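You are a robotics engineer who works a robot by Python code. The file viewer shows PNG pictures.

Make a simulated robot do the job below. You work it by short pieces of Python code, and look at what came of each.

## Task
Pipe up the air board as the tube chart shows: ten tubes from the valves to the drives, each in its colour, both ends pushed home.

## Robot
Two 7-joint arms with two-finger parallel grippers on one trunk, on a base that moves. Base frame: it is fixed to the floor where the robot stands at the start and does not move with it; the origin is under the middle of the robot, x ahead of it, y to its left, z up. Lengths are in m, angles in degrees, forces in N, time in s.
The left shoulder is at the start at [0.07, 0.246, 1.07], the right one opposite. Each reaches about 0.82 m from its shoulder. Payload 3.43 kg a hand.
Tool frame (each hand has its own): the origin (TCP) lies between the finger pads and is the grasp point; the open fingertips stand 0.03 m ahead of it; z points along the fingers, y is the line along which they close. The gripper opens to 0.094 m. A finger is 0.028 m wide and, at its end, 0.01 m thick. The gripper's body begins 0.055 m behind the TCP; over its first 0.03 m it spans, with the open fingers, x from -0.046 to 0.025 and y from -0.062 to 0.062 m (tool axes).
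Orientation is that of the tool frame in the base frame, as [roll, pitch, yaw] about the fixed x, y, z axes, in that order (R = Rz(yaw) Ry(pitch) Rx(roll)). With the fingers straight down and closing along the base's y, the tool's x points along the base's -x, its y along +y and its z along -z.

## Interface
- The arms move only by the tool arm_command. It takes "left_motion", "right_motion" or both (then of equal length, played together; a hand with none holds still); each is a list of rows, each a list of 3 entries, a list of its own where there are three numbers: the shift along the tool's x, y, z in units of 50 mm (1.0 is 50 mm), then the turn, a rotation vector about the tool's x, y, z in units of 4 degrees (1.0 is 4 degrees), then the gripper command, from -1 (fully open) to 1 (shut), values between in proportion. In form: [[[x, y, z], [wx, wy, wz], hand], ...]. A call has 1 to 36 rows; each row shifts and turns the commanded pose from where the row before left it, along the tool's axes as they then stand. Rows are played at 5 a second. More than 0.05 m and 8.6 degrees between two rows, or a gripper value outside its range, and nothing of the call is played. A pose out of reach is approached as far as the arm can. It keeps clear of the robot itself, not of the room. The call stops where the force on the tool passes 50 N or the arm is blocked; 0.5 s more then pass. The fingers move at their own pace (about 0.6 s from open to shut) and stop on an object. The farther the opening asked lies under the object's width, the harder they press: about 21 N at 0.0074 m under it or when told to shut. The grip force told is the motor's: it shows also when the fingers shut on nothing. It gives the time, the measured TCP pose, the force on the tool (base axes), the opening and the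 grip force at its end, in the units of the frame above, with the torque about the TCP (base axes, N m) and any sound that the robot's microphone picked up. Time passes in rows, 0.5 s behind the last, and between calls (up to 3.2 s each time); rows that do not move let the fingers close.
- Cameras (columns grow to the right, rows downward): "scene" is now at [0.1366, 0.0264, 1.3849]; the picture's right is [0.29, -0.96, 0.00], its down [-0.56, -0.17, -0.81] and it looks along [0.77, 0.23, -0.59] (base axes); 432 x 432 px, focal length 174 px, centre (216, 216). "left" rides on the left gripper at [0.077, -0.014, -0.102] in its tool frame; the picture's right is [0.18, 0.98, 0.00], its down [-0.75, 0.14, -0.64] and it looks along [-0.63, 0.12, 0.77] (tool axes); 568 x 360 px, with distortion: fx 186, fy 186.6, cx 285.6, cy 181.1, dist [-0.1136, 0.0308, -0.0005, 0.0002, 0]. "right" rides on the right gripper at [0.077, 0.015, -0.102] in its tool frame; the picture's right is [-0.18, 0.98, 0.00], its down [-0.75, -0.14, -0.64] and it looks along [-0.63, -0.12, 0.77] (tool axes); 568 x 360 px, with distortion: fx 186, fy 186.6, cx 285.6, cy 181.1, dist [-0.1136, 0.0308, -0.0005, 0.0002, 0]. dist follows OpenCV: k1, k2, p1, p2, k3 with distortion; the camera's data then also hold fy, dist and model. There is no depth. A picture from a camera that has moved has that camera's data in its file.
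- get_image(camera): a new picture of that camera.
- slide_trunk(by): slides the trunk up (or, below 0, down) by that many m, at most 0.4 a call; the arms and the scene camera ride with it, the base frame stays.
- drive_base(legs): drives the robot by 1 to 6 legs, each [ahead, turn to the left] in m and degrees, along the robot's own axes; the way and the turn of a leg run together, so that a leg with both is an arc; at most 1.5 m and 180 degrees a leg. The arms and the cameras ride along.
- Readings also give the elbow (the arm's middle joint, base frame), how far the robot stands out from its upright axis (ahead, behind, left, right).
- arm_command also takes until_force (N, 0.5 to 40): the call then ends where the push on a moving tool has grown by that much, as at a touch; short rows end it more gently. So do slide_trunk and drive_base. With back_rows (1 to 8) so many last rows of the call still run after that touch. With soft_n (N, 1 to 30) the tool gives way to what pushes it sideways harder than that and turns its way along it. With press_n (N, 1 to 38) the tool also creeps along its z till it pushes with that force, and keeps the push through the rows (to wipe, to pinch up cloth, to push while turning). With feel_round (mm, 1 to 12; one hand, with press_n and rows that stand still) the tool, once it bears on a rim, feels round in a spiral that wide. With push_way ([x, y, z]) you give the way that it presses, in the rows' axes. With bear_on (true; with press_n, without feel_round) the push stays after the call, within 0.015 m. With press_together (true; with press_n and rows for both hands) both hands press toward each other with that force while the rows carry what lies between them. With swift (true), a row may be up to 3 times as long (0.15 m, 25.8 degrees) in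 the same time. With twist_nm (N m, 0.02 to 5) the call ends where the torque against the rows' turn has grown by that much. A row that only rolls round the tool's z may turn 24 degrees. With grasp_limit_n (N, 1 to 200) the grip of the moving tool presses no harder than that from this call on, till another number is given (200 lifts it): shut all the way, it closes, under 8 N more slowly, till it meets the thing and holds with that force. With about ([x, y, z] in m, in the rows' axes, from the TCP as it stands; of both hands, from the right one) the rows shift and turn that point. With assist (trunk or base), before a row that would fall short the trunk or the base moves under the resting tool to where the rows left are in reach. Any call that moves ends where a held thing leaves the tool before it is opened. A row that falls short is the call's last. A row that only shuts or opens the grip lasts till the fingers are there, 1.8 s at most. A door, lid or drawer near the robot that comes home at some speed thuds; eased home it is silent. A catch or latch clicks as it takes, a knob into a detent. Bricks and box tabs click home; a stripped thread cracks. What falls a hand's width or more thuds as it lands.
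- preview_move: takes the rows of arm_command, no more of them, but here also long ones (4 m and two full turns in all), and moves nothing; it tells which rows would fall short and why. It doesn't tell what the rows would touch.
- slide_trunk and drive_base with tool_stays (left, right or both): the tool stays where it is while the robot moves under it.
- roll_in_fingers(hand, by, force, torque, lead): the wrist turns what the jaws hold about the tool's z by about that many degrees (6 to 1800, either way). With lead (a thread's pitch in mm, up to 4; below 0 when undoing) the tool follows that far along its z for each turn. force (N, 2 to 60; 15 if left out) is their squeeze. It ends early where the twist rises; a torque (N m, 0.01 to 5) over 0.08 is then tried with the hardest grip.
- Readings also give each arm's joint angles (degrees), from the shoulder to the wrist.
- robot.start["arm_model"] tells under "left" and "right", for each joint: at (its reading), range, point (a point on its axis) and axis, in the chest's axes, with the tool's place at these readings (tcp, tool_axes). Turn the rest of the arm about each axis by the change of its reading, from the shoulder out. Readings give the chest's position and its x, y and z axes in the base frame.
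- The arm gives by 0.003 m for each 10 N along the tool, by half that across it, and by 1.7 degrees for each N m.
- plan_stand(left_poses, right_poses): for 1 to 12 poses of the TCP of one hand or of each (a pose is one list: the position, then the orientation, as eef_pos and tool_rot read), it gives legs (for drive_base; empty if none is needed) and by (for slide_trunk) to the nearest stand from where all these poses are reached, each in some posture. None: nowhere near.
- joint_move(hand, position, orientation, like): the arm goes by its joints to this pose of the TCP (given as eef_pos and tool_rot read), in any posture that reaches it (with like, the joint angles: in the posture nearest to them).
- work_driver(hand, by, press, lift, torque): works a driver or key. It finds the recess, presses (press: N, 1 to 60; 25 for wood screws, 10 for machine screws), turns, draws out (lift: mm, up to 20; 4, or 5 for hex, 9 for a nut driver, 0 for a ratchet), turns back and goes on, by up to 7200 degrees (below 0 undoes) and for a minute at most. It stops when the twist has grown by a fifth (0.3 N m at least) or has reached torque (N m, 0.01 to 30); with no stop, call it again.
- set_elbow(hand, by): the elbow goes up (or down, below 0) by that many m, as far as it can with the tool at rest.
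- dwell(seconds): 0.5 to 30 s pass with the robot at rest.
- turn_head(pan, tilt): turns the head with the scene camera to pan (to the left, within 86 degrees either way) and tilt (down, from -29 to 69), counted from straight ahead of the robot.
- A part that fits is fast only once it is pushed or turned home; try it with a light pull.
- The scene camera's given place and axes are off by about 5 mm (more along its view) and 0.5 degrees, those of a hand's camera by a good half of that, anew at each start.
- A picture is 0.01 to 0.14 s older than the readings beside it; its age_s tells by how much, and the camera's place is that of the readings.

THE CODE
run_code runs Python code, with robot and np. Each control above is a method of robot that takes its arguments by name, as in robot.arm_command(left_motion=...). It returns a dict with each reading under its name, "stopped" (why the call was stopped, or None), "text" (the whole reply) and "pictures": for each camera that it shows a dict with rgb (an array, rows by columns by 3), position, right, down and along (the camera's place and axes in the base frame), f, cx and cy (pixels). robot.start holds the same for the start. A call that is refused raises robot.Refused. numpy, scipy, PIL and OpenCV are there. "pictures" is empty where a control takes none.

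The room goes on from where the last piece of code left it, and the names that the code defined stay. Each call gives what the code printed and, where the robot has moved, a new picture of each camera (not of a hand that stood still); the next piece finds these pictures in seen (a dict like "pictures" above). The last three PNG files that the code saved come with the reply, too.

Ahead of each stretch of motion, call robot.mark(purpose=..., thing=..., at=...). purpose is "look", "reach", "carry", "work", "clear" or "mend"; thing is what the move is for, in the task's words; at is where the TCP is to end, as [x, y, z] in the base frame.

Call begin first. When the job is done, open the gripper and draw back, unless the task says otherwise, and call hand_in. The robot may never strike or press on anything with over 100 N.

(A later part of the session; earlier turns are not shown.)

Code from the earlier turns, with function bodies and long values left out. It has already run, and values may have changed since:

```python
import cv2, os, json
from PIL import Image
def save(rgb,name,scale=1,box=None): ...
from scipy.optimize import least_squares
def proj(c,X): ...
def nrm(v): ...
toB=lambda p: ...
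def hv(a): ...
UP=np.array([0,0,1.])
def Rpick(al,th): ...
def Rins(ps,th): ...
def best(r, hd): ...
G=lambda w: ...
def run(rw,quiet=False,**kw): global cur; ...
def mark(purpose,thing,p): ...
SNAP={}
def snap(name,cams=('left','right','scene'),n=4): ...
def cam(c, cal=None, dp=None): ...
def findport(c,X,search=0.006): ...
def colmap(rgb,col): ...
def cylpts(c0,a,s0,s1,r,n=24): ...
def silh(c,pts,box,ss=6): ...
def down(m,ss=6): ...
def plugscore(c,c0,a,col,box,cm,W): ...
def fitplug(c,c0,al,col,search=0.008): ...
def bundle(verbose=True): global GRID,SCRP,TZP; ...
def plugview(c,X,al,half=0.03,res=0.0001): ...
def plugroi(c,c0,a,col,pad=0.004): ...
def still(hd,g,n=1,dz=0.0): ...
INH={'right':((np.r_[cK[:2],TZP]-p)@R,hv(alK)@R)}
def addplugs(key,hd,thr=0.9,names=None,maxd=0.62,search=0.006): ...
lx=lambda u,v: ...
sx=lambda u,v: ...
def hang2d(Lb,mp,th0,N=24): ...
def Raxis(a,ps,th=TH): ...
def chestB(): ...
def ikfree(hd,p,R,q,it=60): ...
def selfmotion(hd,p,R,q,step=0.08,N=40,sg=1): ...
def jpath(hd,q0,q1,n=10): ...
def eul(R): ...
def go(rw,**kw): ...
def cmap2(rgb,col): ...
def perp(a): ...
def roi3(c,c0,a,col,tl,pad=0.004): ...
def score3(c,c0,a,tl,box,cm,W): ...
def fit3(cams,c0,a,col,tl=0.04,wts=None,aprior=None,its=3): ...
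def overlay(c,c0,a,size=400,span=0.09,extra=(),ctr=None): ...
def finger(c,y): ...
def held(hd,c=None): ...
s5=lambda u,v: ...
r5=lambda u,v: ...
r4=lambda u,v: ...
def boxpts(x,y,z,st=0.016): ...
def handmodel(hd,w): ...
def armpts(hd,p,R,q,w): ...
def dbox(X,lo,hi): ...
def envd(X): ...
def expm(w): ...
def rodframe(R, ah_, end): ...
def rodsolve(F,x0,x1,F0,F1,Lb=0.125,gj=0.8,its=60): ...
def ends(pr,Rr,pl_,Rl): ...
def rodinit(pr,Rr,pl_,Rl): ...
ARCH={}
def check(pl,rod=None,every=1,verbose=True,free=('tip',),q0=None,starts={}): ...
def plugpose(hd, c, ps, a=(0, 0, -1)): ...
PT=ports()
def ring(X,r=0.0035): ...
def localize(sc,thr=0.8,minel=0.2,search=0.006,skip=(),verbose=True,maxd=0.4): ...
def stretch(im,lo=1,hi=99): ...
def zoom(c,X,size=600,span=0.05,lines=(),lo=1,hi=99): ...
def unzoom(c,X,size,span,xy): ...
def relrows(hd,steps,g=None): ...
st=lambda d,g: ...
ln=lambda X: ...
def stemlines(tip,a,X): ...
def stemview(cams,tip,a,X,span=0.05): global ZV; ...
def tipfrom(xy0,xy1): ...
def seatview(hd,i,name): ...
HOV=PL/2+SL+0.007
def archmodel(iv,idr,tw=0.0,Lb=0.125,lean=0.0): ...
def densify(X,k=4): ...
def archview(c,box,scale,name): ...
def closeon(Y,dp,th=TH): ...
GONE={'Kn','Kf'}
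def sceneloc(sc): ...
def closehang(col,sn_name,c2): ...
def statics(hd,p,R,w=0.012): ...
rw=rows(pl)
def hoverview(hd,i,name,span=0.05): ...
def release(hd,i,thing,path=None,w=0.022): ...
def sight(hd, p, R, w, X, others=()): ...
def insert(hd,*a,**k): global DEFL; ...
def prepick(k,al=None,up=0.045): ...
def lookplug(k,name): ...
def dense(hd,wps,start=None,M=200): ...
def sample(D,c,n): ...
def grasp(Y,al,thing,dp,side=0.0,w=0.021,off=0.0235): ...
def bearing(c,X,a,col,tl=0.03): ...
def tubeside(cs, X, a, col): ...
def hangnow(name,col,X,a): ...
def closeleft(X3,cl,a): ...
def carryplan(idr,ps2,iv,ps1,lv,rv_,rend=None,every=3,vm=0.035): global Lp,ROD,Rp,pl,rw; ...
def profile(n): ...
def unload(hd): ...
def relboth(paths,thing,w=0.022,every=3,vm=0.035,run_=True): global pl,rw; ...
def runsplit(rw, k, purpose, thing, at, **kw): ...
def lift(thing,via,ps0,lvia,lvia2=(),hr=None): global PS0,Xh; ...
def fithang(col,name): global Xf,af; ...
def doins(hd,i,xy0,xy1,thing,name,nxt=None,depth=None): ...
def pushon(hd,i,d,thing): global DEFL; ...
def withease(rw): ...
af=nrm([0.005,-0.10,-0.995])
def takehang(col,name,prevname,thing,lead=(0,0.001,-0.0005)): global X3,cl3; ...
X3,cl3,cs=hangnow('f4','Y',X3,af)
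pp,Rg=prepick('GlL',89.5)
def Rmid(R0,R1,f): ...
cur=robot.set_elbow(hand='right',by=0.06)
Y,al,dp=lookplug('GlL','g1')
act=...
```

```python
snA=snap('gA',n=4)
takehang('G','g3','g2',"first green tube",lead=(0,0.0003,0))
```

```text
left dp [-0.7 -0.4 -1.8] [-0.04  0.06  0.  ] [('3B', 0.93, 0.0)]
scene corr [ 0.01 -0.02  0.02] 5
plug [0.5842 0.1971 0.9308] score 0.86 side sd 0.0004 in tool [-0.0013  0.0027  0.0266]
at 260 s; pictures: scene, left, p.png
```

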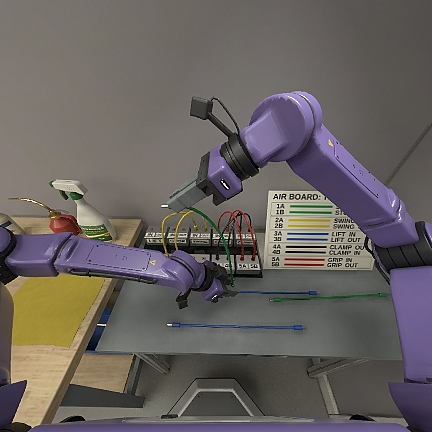

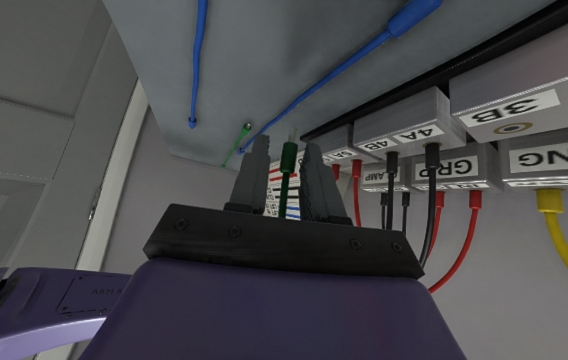

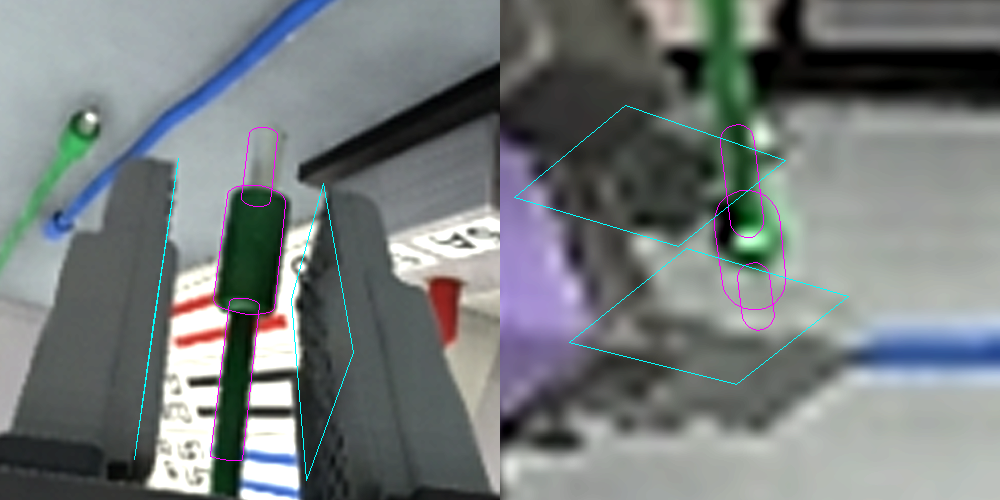

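```python
closeleft(X3+hv(110)*0.0015,cl3,af)
INH['left']=(INH['left'][0]+[0.0004,0,-0.0003],INH['left'][1])
sn=snap('g5',('left',));c=cam(sn['left']);save(overlay(c,*held('left'),500,0.07),'p.png')
from scipy import ndimage as ndi
def cmask(rgb,col):
    a=rgb.astype(float)+3;r,g,b=a[...,0],a[...,1],a[...,2];s=r+g+b
    return {'Y':(np.minimum(r,g)-b)/s*3-np.abs(r-g*1.15)/s*3,'G':(g-np.maximum(r,b))/s*3,'B':(b-np.maximum(r,g))/s*3,'R':(r-np.maximum(g,b))/s*3}[col]
def fitarch(name,cams_,col,X0=None,thr=0.3,sig=0.02):
    X0=ARCH[name] if X0 is None else X0;s=np.linspace(0,1,len(X0));env=np.sin(np.pi*s)**1.6
    B=np.array([env*np.cos(k*np.pi*s) for k in range(4)]).T;L0=np.linalg.norm(np.diff(X0,axis=0),axis=1).sum()
    DT=[]
    for c in cams_:
        m=cmask(c['rgb'],col)>thr;DT.append(ndi.distance_transform_edt(~m)-0.5*ndi.distance_transform_edt(m))
    def f(x):
        X=X0+B@x.reshape(4,3);o=[]
        for c,D in zip(cams_,DT):
            uv=proj(c,X[::2]);d=ndi.map_coordinates(D,[uv[:,1],uv[:,0]],order=1,mode='nearest')+1.0
            o.append(d*np.linalg.norm(X[::2]-c['position'],axis=1)/c['f']/0.003)
        return np.r_[np.concatenate(o),x/sig*2,(np.linalg.norm(np.diff(X,axis=0),axis=1).sum()-L0)/0.003]
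    bst=None;e=nrm((X0[-1]-X0[0])*[1,1,0]);b=np.cross(UP,e)
    for l in (-0.02,-0.01,0,0.01,0.02):
        x=np.zeros((4,3));x[0]=b*l
        o=least_squares(f,x.ravel(),loss='cauchy',f_scale=1.5,x_scale=0.005,diff_step=None)
        print(l,round(o.cost,1),(o.x.reshape(4,3)[0]*1e3).round())
        if bst is None or o.cost<bst.cost-1: bst=o
    return X0+B@bst.x.reshape(4,3)
def showarch(cams_,boxes,name='s.png',H=560):
    ims=[]
    for c,box in zip(cams_,boxes):
        k=H/(box[3]-box[1]);im=np.array(Image.fromarray(c['rgb']).crop(box).resize((int((box[2]-box[0])*k),H),Image.LANCZOS))
        for _,X in ARCH.items():
            for q in (proj(c,X[::2])-box[:2]+0.5)*k:
                if np.all(np.abs(q)<5000): cv2.circle(im,(int(q[0]),int(q[1])),1,(255,0,255),-1)
        ims.append(im)
    save(np.hstack(ims),name)
cr=localize(snA['right'],maxd=0.7);cs=sceneloc(snA['scene'])
showarch([cr,cs],[(320,100,460,290),(135,190,275,290)])
```

```text
nudge [ 0.0013  0.     -0.0044] (array([-0.0015,  0.    ,  0.03  ]), array([0.57  , 0.    , 0.8217])) 0.0111
right dp [ 0.3 -0.4 -0.5] [-0.06 -0.01  0.04] [('1A', 0.97, 0.2), ('1B', 0.97, 0.0), ('3A', 0.96, 0.1), ('LIFT IN', 0.97, 0.0), ('LIFT OUT', 0.93, 0.1), ('STOP IN', 0.97, 0.1)]
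scene corr [ 0.01 -0.    0.01] 5
at 262 s; pictures: scene, left, p.png, s.png
```

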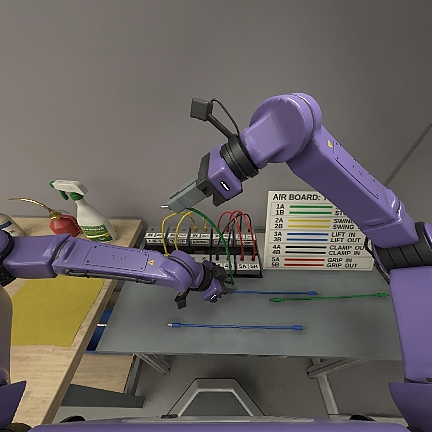

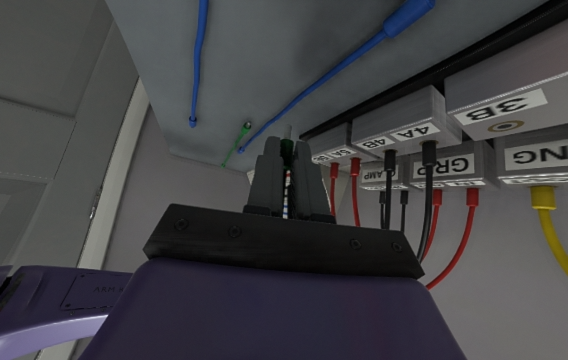

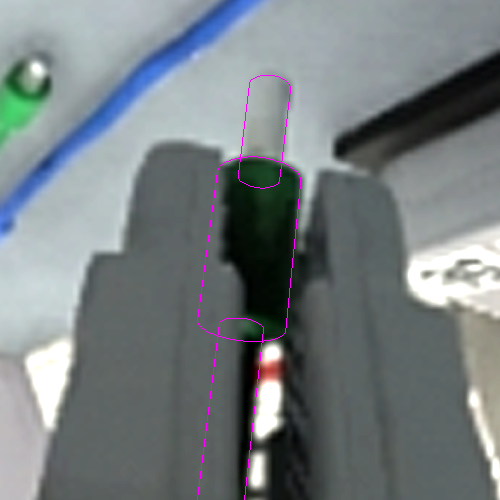

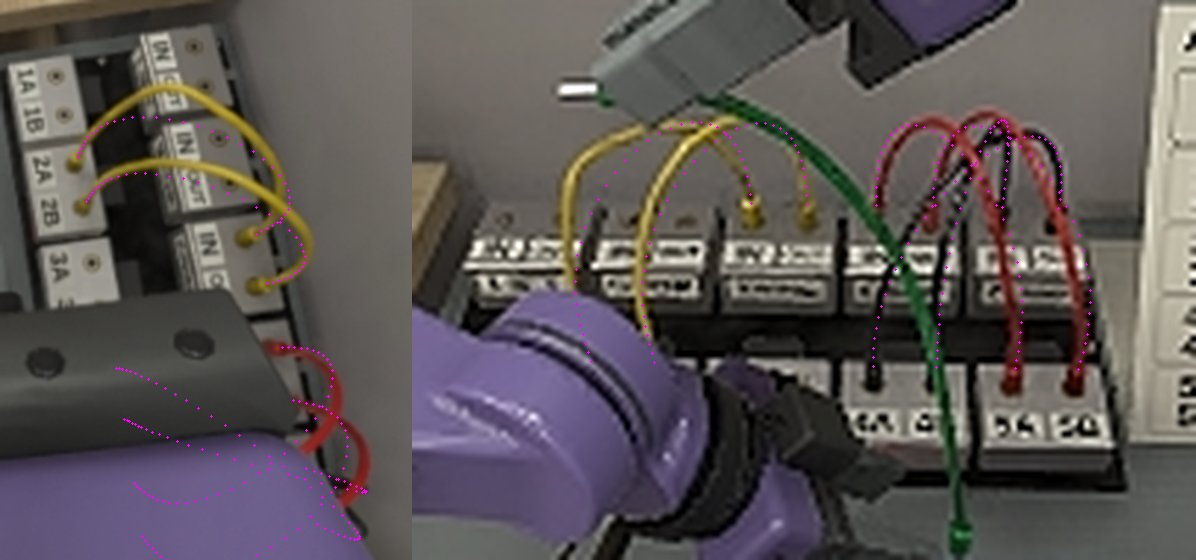

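```python
cs0=sceneloc(SNAP['g1']['scene'])
ARCH['2A']=fitarch('2A',[cr,cs0],'Y');ARCH['2B']=fitarch('2B',[cr,cs0],'Y')
showarch([cr,cs0],[(320,100,460,290),(135,190,275,290)])
print(ARCH['2A'][::6].round(3))
for ps in (100,104,110,115,120,130):
    P_=plugpose('left',PT[13]+UP*0.011,ps);print('L',ps,statics('left',*P_))
for ps in (180,190,200,208,215,225):
    P_=plugpose('right',PT[0]+UP*0.011,ps);print('R',ps,statics('right',*P_))
for p2 in (104,115):
  for p1 in (195,208,220,230):
    Lp=plugpose('left',PT[13]+UP*HOV,p2);Rp=plugpose('right',PT[0]+UP*HOV,p1)
    print(p2,p1,'R sees drive',sight('right',*Rp,0.012,PT[13]+UP*0.012,[('left',*Lp)]))
```

```text
scene corr [-0.02 -0.02 -0.02] 4
-0.02 32.6 [-20.  -5.  -7.]
-0.01 29.9 [-14.   1. -10.]
0 11.7 [ 0. 18.  0.]
0.01 11.9 [ 2. 15. -2.]
0.02 12.1 [-4. 19. -2.]
-0.02 15.8 [ 4.  3. -5.]
-0.01 14.8 [ 3.  6. -0.]
0 14.6 [3. 4. 0.]
0.01 14.4 [5. 8. 0.]
0.02 14.9 [8. 9. 0.]
[[0.712 0.435 0.913]
 [0.712 0.435 0.941]
 [0.714 0.435 0.971]
 [0.721 0.435 1.002]
 [0.732 0.434 1.029]
 [0.75  0.428 1.047]
 [0.771 0.416 1.052]
 [0.792 0.399 1.046]
 [0.812 0.382 1.032]
 [0.826 0.366 1.012]
 [0.836 0.353 0.988]
 [0.84  0.344 0.961]
 [0.841 0.34  0.932]]
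L 100 (['body/wall 18', 'body/2A 6'], np.float64(0.0), [91.0, 34.0, 79.0, 62.0, -33.0, -74.0, -43.0])
L 104 (['body/wall 20', 'body/2A 3'], np.float64(0.0), [92.0, 36.0, 78.0, 65.0, -35.0, -70.0, -39.0])
L 110 (['body/wall 24', 'body/2A -2'], np.float64(0.0), [94.0, 38.0, 75.0, 70.0, -39.0, -64.0, -33.0])
L 115 (['body/wall 27', 'body/2A -7'], np.float64(0.0), [96.0, 39.0, 72.0, 74.0, -42.0, -59.0, -28.0])
L 120 (['body/wall 31', 'body/2A -3'], np.float64(0.0), [98.0, 40.0, 69.0, 77.0, -46.0, -54.0, -21.0])
L 130 (['body/wall 39', 'body/2B 18', 'body/2A -4'], np.float64(0.0), [104.0, 40.0, 62.0, 83.0, -54.0, -46.0, -7.0])
R 180 ([], np.float64(0.0572), [71.0, -21.0, 97.0, 60.0, 3.0, 99.0, -126.0])
R 190 ([], np.float64(0.0397), [72.0, -21.0, 97.0, 60.0, 7.0, 93.0, -133.0])
R 200 ([], np.float64(0.0154), [75.0, -21.0, 93.0, 60.0, 17.0, 85.0, -139.0])
R 208 ([], np.float64(0.0039), [78.0, -21.0, 90.0, 58.0, 26.0, 79.0, -143.0])
R 215 (['body/2A 20'], np.float64(0.0002), [92.0, -21.0, 75.0, 59.0, 52.0, 64.0, -140.0])
R 225 (['body/2A 9'], np.float64(0.0), [94.0, -19.0, 71.0, 61.0, 64.0, 55.0, -148.0])
104 195 R sees drive ('own:11 2A:6 left:10', [185.0, 196.0], np.float64(0.3), 'az', -22)
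104 208 R sees drive ('own:15 2A:1 left:10', [155.0, 192.0], np.float64(0.28), 'az', -17)
104 220 R sees drive ('2A:12 left:11', [123.0, 186.0], np.float64(0.26), 'az', -12)
104 230 R sees drive ('2B:15 left:11', [91.0, 178.0], np.float64(0.25), 'az', -8)
115 195 R sees drive ('own:11 2A:6 left:10', [185.0, 196.0], np.float64(0.3), 'az', -22)
115 208 R sees drive ('own:15 2A:1 left:10', [155.0, 192.0], np.float64(0.28), 'az', -17)
115 220 R sees drive ('2A:12 left:10', [123.0, 186.0], np.float64(0.26), 'az', -12)
115 230 R sees drive ('2B:15 left:9', [91.0, 178.0], np.float64(0.25), 'az', -8)
at 262 s; pictures: s.png
```

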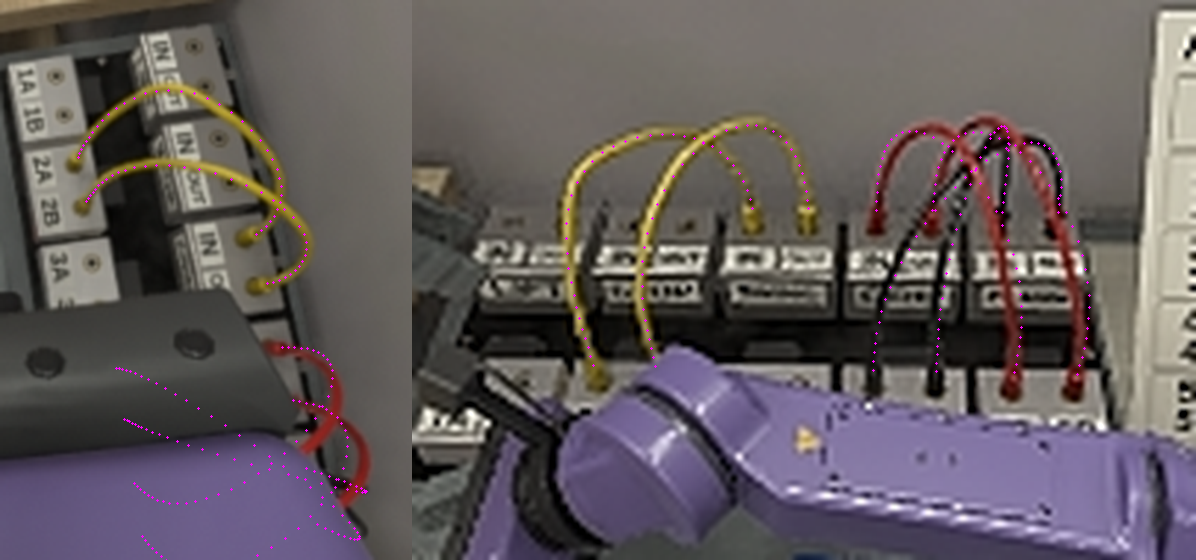

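```python
carryplan(13,104,0,222,[((0.61,0.33,0.96),110),((0.66,0.465,0.965),115),((0.74,0.485,0.965),118),((0.815,0.43,0.96),108)],[((0.575,0.29,1.25),115,-25),((0.575,0.30,1.17),170,10),((0.615,0.43,1.04),210,None),((0.685,0.515,0.955),222,None)],every=2)
```

```text
0 L-R  91 wrist/tip | l  87 finger/valves ;  94 body/4B | r 162 upper/head ; 247 body/4B | d 328 tw   -1 rmin  51 l 10 body r 56 body | tube 121 4B top 1.248
 2 L-R  80 wrist/tip | l  90 finger/valves ; 101 body/4A | r 162 upper/head ; 252 body/4B | d 302 tw    4 rmin  61 l 23 body r 52 body | tube 118 4B top 1.243
 4 L-R  82 wrist/tip | l  93 finger/valves ; 100 body/2B | r 155 upper/head ; 253 tip/2B | d 274 tw   17 rmin  58 l 34 body r 52 body | tube 114 4A top 1.238
 6 L-R  84 wrist/tip | l  95 finger/valves ;  85 body/2B | r 142 upper/head ; 247 tip/4B | d 256 tw   36 rmin  50 l 39 body r 54 body | tube 119 4A top 1.230
 8 L-R 101 wrist/tip | l  94 finger/valves ;  75 body/2B | r 134 upper/head ; 237 tip/4B | d 246 tw   58 rmin  45 l 42 body r 55 body | tube 106 2B top 1.219
10 L-R 125 body/tip | l  92 finger/valves ;  68 body/2A | r 125 upper/head ; 225 tip/2B | d 241 tw   92 rmin  42 l 43 body r 56 body | tube  85 2B top 1.208
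12 L-R 139 body/tip | l  91 finger/valves ;  60 finger/2A | r 112 camera/head ; 211 tip/2B | d 242 tw  133 rmin  42 l 41 body r 55 body | tube  75 2B top 1.195
14 L-R 155 wrist/body | l  90 finger/valves ;  47 tip/2A | r 103 camera/head ; 196 tip/2B | d 247 tw  167 rmin  46 l 39 body r 53 body | tube  61 2A top 1.184
16 L-R 154 body/tip | l  90 finger/valves ;  37 tip/2A | r  94 camera/chest ; 175 tip/2B | d 242 tw  168 rmin  54 l 34 body r 51 body | tube  43 2A top 1.171
18 L-R 127 body/tip | l  79 wrist/bottle ;  31 tip/2A | r  89 camera/chest ; 147 tip/2B | d 218 tw  145 rmin  69 l 27 body r 46 body | tube  35 2A top 1.161
20 L-R 106 body/tip | l  51 wrist/bottle ;  40 finger/2A | r  96 camera/chest ; 114 tip/2B | d 192 tw  104 rmin  73 l 21 body r 41 body | tube  39 2A top 1.149
22 L-R  88 body/tip | l  51 wrist/bottle ;  22 body/2A | r 114 upper/head ;  81 tip/2A | d 172 tw   52 rmin  71 l 14 body r 34 body | tube  34 2A top 1.130
24 L-R  66 forearm/body | l  47 body/wall ;   1 body/2A | r 102 finger/valves ;  58 finger/2A | d 170 tw    4 rmin  73 l  4 body r 23 body | tube  29 2A top 1.107
26 L-R  38 body/body | l  25 body/wall ;  -4 body/2A | r  61 finger/valves ;  23 body/2A | d 184 tw  -31 rmin  81 l -2 flan r 17 body | tube  25 2A top 1.077
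28 L-R  34 forearm/wrist | l  19 body/wall ;  -5 body/2A | r  47 finger/valves ;  13 body/2A | d 189 tw  -40 rmin  84 l -7 flan r 15 body | tube  24 2A top 1.066
{'left': array([ 97.,  35.,  72.,  65., -30., -70., -40.]), 'right': array([  92.,  -18.,   78.,   61.,   55.,   63., -149.])}
right sees drive: ('2A:13 left:11', [116.0, 184.0], np.float64(0.26), 'az', -12)
28 rows; every row is in reach
at 262 s; pictures: scene
```

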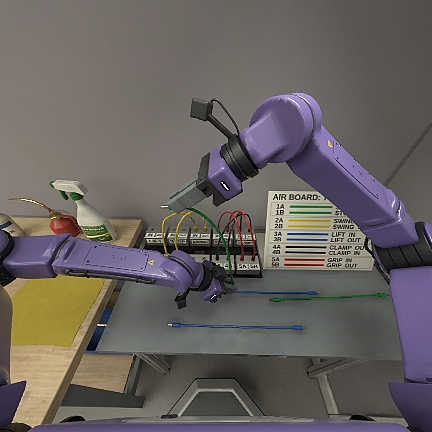

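```python
mark("carry","first green tube to STOP OUT and 1A",Lp[0])
r=run(rw)
sn=hoverview('left',13,'g6')
```

```text
stopped: None | t 267.9
  left [0.8386 0.4095 0.9667] z [ 0.14 -0.55 -0.82] F [ 0.2  0.1 -1. ] w 0.0111 21.2 q [ 98  35  72  65 -29 -70 -40] elb [0.5  0.64 1.17]
  right [0.6963 0.5154 0.9451] z [ 0.42  0.38 -0.82] F [-0.5 -0.1  0.9] w 0.0112 21.0 q [  93  -18   78   61   57   63 -150] elb [0.52 0.12 1.15]
  >> left joints allow a turn about the tool's z of: [140.0, -250.0]
  >> right joints allow a turn about the tool's z of: [220.0, -20.0]
  >> stops so far: 1, the hardest at 82 N
left dp [-1.4 -1.8 -0.6] [-0.03  0.    0.04] [('3A', 0.96, 0.0), ('3B', 0.96, 0.0), ('STOP IN', 0.95, 0.0), ('STOP OUT', 0.87, 0.0)]
right dp [-1.5 -1.6  0.2] [-0.02  0.03  0.07] [('1A', 0.9, 0.1), ('1B', 0.97, 0.1), ('LIFT IN', 0.94, 0.1), ('LIFT OUT', 0.97, 0.1), ('STOP OUT', 0.89, 0.1)]
model tip [-0.0003 -0.0016  0.006 ]
at 268 s; pictures: scene, right, left, p.png
```

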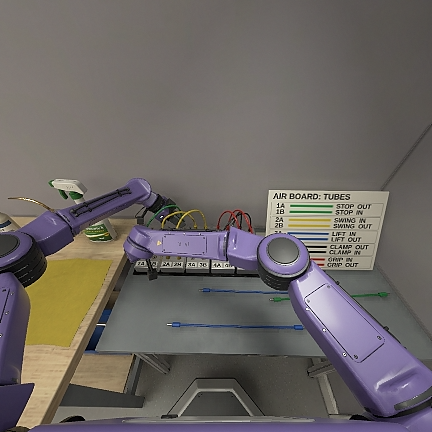

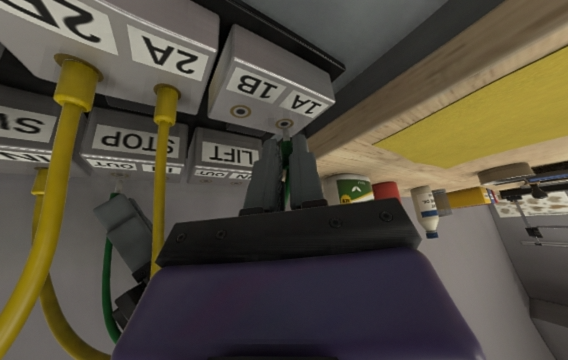

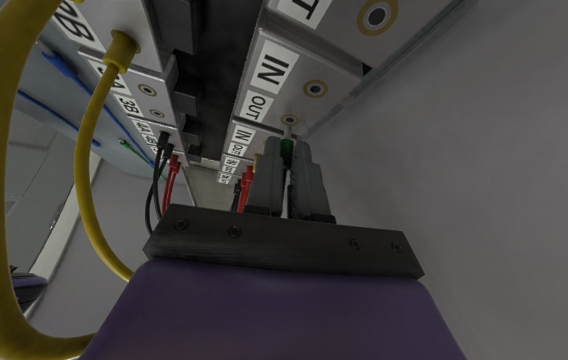

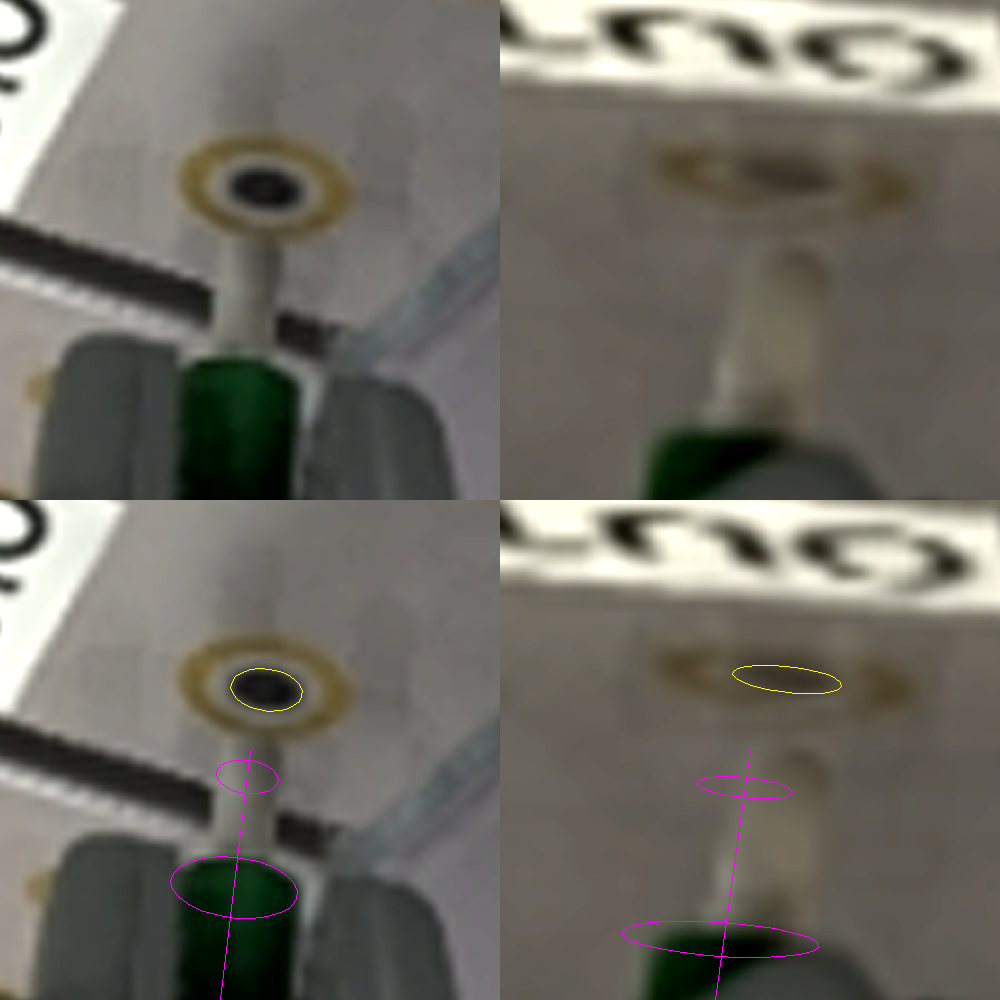

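```python
ok=doins('left',13,(254,249),(786,253),"green plug into STOP OUT",'g7',nxt=None)
print(ok)
```

```text
tip [-0.0007  0.0005  0.0066] [array([ 0.1, -0.6]), array([-0.3,  0.4])]
tip in tool [0.0153 0.0002 0.0495] model [0.0139 0.     0.0513]
moved [ 0.0002 -0.0008 -0.021 ] depth 0.0143 defl 0.0097 F [-2.   0.3 12.1] ['heard: snap'] None z 0.03567209319425235
unloaded to 6.1 None [0.0004 0.0002 0.0002]
unloaded to 1.5
True
at 271 s; pictures: scene, left, s.png
```

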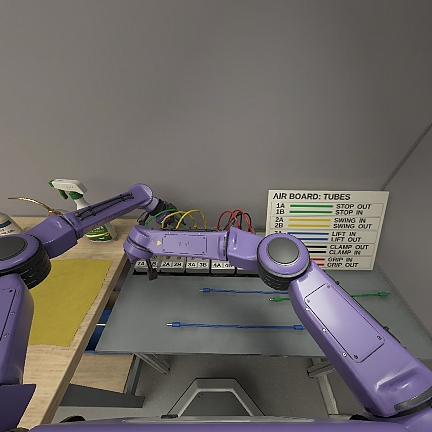

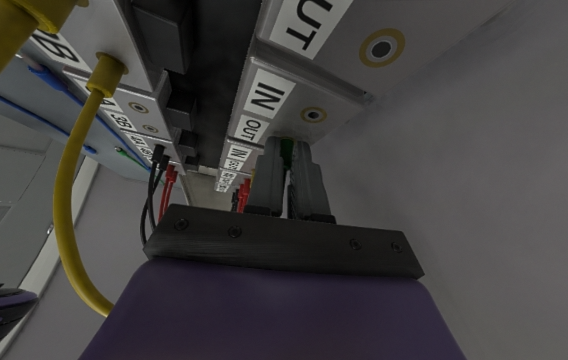

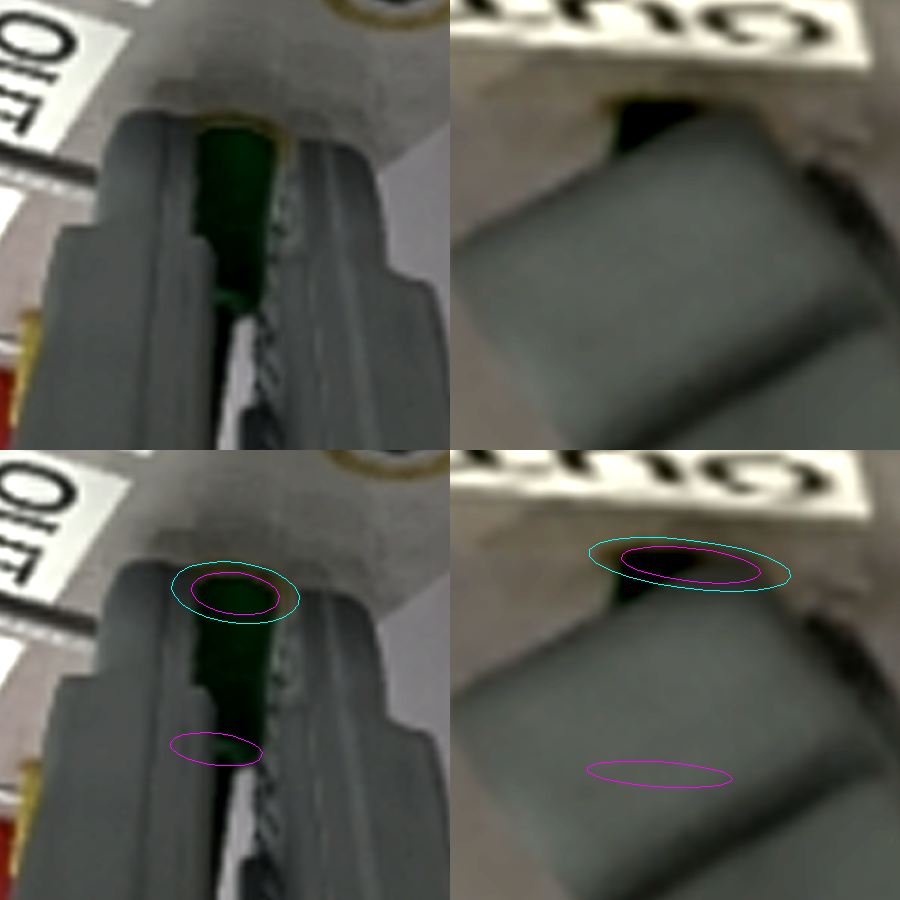

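```python
ARCH['1A']=densify(archmodel(0,13,0))
Rnow=best(cur,'right')
for p,ps,th in [((0.72,0.62,0.99),140,35),((0.74,0.60,0.99),140,35),((0.76,0.59,1.0),145,35),((0.74,0.61,1.0),145,40),((0.78,0.56,1.0),140,35),((0.80,0.52,1.0),130,35),((0.82,0.48,0.99),120,35),((0.80,0.54,1.05),135,35),((0.70,0.63,0.99),135,40)]:
    R=Rins(ps,th);p=np.array(p)
    A,la=armpts('left',p,R,np.radians(statics('left',p,R,0.04)[2]),0.04);B_,lb=armpts('right',*Rnow,np.radians(cur['right_joint angles']),0.012)
    D=np.linalg.norm(A[:,None,:3]-B_[None,:,:3],axis=2)-A[:,None,3]-B_[None,:,3]
    print(p,ps,th,statics('left',p,R,0.04),'L-R',round(D.min()*1e3),sight('left',p,R,0.04,PT[0]+UP*0.012,[('right',*Rnow)]))
```

```text
[0.72 0.62 0.99] 140 35 (['body/bottle 26'], np.float64(0.0), [123.0, 82.0, 54.0, 104.0, -55.0, -63.0, -8.0]) L-R 44 ('1A:10 right:12', [219.0, 102.0], np.float64(0.22), 'az', -59)
[0.74 0.6  0.99] 140 35 (['body/bottle 28'], np.float64(0.0), [121.0, 76.0, 55.0, 102.0, -55.0, -59.0, -7.0]) L-R 32 ('1A:9 right:11', [216.0, 83.0], np.float64(0.2), 'az', -62)
[0.76 0.59 1.  ] 145 35 (['body/bottle 26'], np.float64(0.0), [123.0, 72.0, 53.0, 100.0, -58.0, -57.0, 0.0]) L-R 33 ('1A:8 right:7', [206.0, 47.0], np.float64(0.19), 'az', -63)
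[0.74 0.61 1.  ] 145 40 (['body/bottle 22'], np.float64(0.0), [124.0, 80.0, 53.0, 105.0, -59.0, -54.0, -4.0]) L-R 40 ('1A:9 right:11', [206.0, 64.0], np.float64(0.21), 'az', -59)
[0.78 0.56 1.  ] 140 35 (['wrist/bottle 33'], np.float64(0.0), [118.0, 65.0, 57.0, 96.0, -53.0, -56.0, -4.0]) L-R 31 ('1A:0 right:5', [211.0, 13.0], np.float64(0.17), 'az', -70)
[0.8  0.52 1.  ] 130 35 (['wrist/bottle 29', 'finger/1A 16'], np.float64(0.0), [110.0, 58.0, 64.0, 89.0, -46.0, -59.0, -15.0]) L-R 29 ('1A:-1 right:5', [208.0, -54.0], np.float64(0.16), 'az', -89)
[0.82 0.48 0.99] 120 35 (['body/1A -4'], np.float64(0.0002), [103.0, 50.0, 71.0, 80.0, -40.0, -64.0, -25.0]) L-R 22 ('1A:-1 right:10', [51.0, -471.0], np.float64(0.14), 'az', -125)
[0.8  0.54 1.05] 135 35 (['wrist/bottle 34'], np.float64(0.0), [117.0, 60.0, 63.0, 89.0, -45.0, -65.0, -7.0]) L-R 56 ('1A:-2 right:3', [215.0, -86.0], np.float64(0.21), 'az', -84)
[0.7  0.63 0.99] 135 40 ([], np.float64(0.0), [120.0, 89.0, 58.0, 106.0, -50.0, -63.0, -20.0]) L-R 47 ('1A:15 right:14', [233.0, 109.0], np.float64(0.24), 'az', -58)
at 271 s; pictures: none, as the robot has not moved
```

```python
relboth({'left':[((0.832,0.475,1.0),Rins(114,35),G(0.026)),((0.80,0.535,1.025),Rins(135,35),G(0.034)),((0.75,0.585,1.015),Rins(141,37),G(0.04)),((0.705,0.62,0.995),Rins(137,40),G(0.04))]},"green plug at STOP OUT",every=1)
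```

```text
0 L-R  31 forearm/wrist | l  20 body/wall ;  -6 flange/1A
 1 L-R  29 body/body | l  24 body/wall ;  -8 body/1A
 2 L-R  30 body/body | l  27 body/wall ;  -5 body/1A
 3 L-R  39 body/body | l  30 body/wall ;  10 body/1A
 4 L-R  46 body/body | l  30 wrist/bottle ;  24 finger/1A
 5 L-R  48 body/body | l  26 wrist/bottle ;  26 finger/1A
 6 L-R  46 body/body | l  28 wrist/bottle ;  26 finger/1A
 7 L-R  39 body/body | l  33 body/bottle ;  30 finger/1A
 8 L-R  37 body/body | l  33 body/bottle ;  37 tip/1A
 9 L-R  39 finger/body | l  33 body/bottle ;  45 tip/1A
10 L-R  38 finger/body | l  37 body/bottle ;  53 tip/1A
11 L-R  39 finger/body | l  40 body/bottle ;  55 tip/1A
13 rows; every row is in reach
at 271 s; pictures: scene
```

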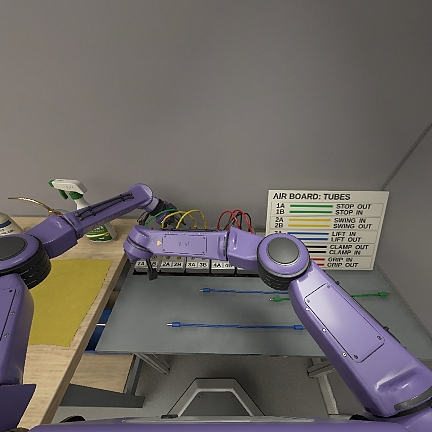

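```python
def boxlines(lo,hi):
    import itertools
    V=np.array(list(itertools.product(*zip(lo,hi))));return [np.linspace(V[i],V[j],8) for i in range(8) for j in range(i) if (V[i]!=V[j]).sum()==1]
ln=[(l,(255,0,255)) for l in boxlines((0.775,0.68,0.9),(0.845,0.80,1.16))]
Xb=np.array([0.81,0.72,1.03])
c_f6=cam(SNAP['f6']['right'])
save(np.hstack([zoom(cr,Xb,520,0.5,ln),zoom(cs,Xb,520,0.65,ln),zoom(c_f6,Xb,520,0.7,ln)]),'p.png')
```

```text
at 271 s; pictures: p.png
```

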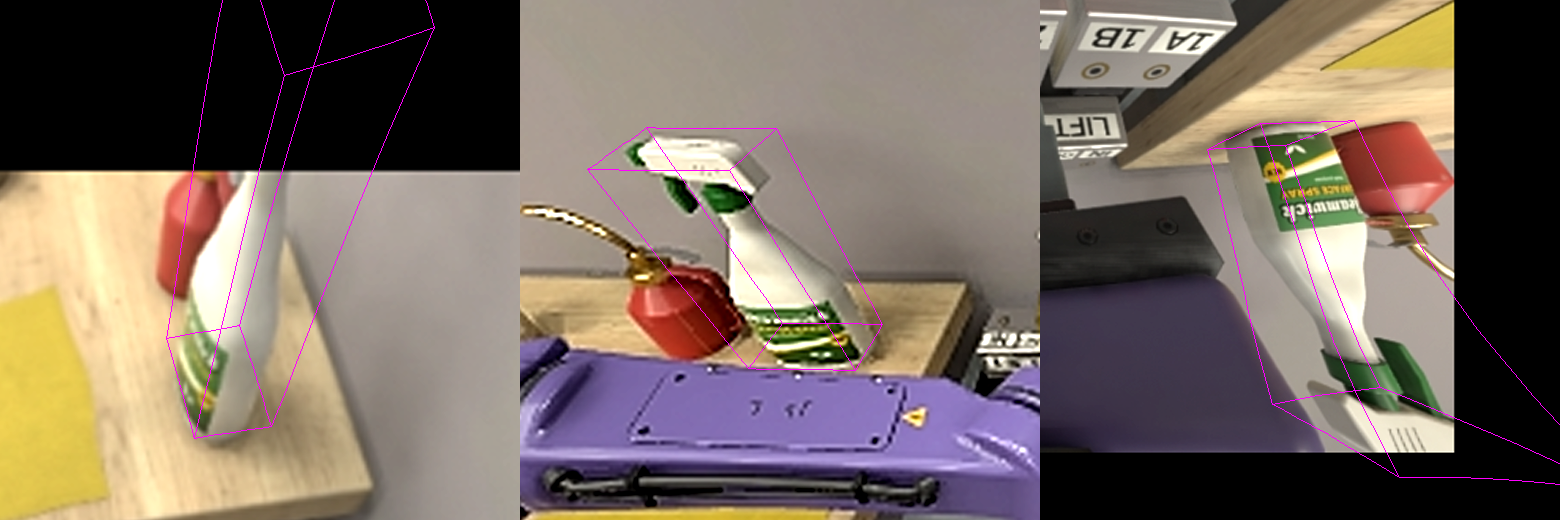

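```python
mark("clear","green plug at STOP OUT",(0.705,0.62,0.995))
r=run(withease(rw))
sn=hoverview('right',0,'g8')
```

```text
stopped: None | t 274.8
  left [0.7058 0.6197 0.9952] z [ 0.47 -0.43 -0.77] F [ 0.8  0.1 -1.5] w 0.0404 0.1 q [124  88  55 108 -54 -61 -15] elb [0.29 0.78 1.15]
  right [0.6959 0.516  0.9449] z [ 0.42  0.38 -0.82] F [-1.   0.9  1.4] w 0.0112 21.7 q [  93  -18   78   61   57   63 -150] elb [0.53 0.12 1.15]
  >> left joints allow a turn about the tool's z of: [150.0, -180.0]
  >> heard: pop
  >> stops so far: 1, the hardest at 82 N
right dp [-1.5 -1.5  0. ] [-0.07 -0.04  0.05] [('1A', 0.89, 0.1), ('1B', 0.97, 0.1), ('LIFT IN', 0.92, 0.0), ('LIFT OUT', 0.93, 0.0)]
left dp [-0.5 -1.5 -0.5] [-0.18 -0.01  0.  ] [('1A', 0.91, 0.0), ('3B', 0.9, 0.1), ('LIFT IN', 0.93, 0.0), ('LIFT OUT', 0.96, 0.1)]
model tip [-0.0025 -0.0004  0.0056]
at 277 s; pictures: scene, left, p.png
```

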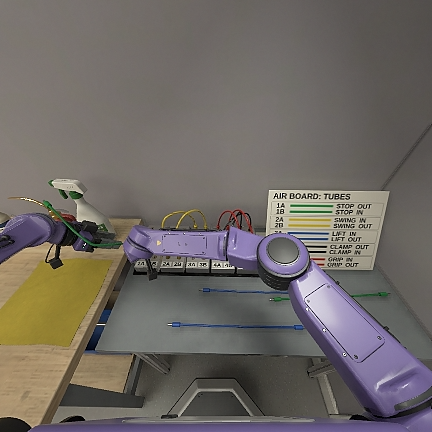

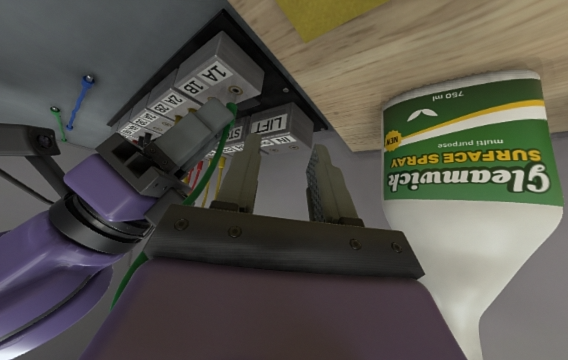

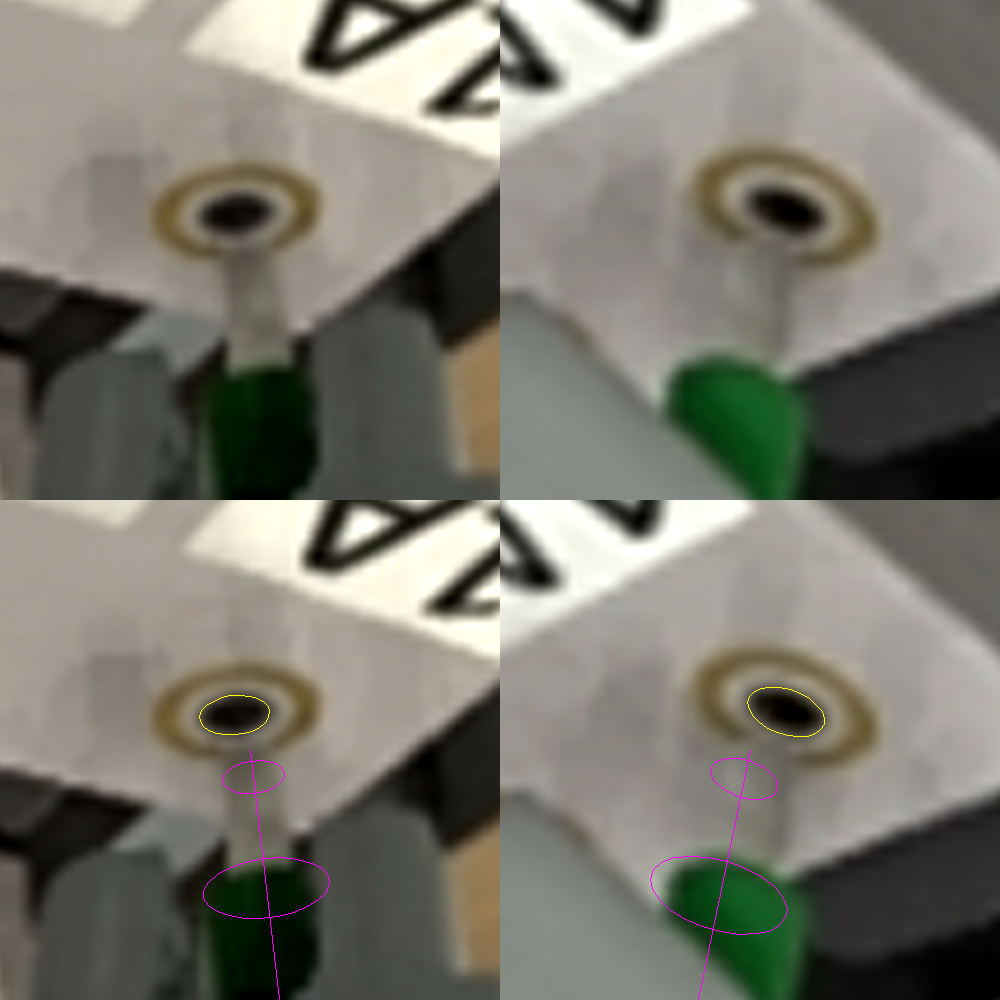

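```python
sn=snap('m1',n=8)
save(sn['scene']['rgb'],'s.png',7,(0,160,190,300))
save(sn['right']['rgb'],'r.png',2.2)
save(sn['left']['rgb'],'l.png',2.2)
print(cur['text'])
```

```text
clock: 274.8
left_eef_pos: [0.6079, 0.7158, 0.9956]
left_tool_rot: [179.4, 39.9, 145.2]
left_force: [0.8, 0.2, -1.5]
left_wrist_torque: [0.02, 0.01, 0.01]
left_gripper_width: 0.0404
left_finger_force: 0.1
left_joint angles: [124.0, 87.5, 54.6, 107.8, -53.7, -61.2, -14.6]
left_elbow: [0.1694, 0.814, 1.1495]
right_eef_pos: [0.6128, 0.6115, 0.9456]
right_tool_rot: [-179.8, 34.7, -129.3]
right_force: [-1.1, 0.7, 1.4]
right_wrist_torque: [0.01, 0.01, 0.06]
right_gripper_width: 0.0112
right_finger_force: 21.7
right_joint angles: [93.3, -18.4, 77.9, 61.2, 56.7, 63.1, -149.5]
right_elbow: [0.5035, 0.1992, 1.1544]
left joints allow a turn about the tool's z of: [150.0, -180.0]
trunk travel left (down, up): [-0.727, 0.113]
robot x, y, heading: [0.1522, 0.2687, 9.5]
stands out: [0.566, 0.272, 0.597, 0.315]
chest position: [0.151, 0.2709, 1.1441]
chest axes: [[0.9866, 0.1633, -0.0002], [-0.1633, 0.9866, -0.0002], [0.0001, 0.0003, 1.0]]
head pan, tilt: [0.1, 42.0]
heard: pop
stops so far: 1, the hardest at 82 N
at 277 s; pictures: s.png, r.png, l.png
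```

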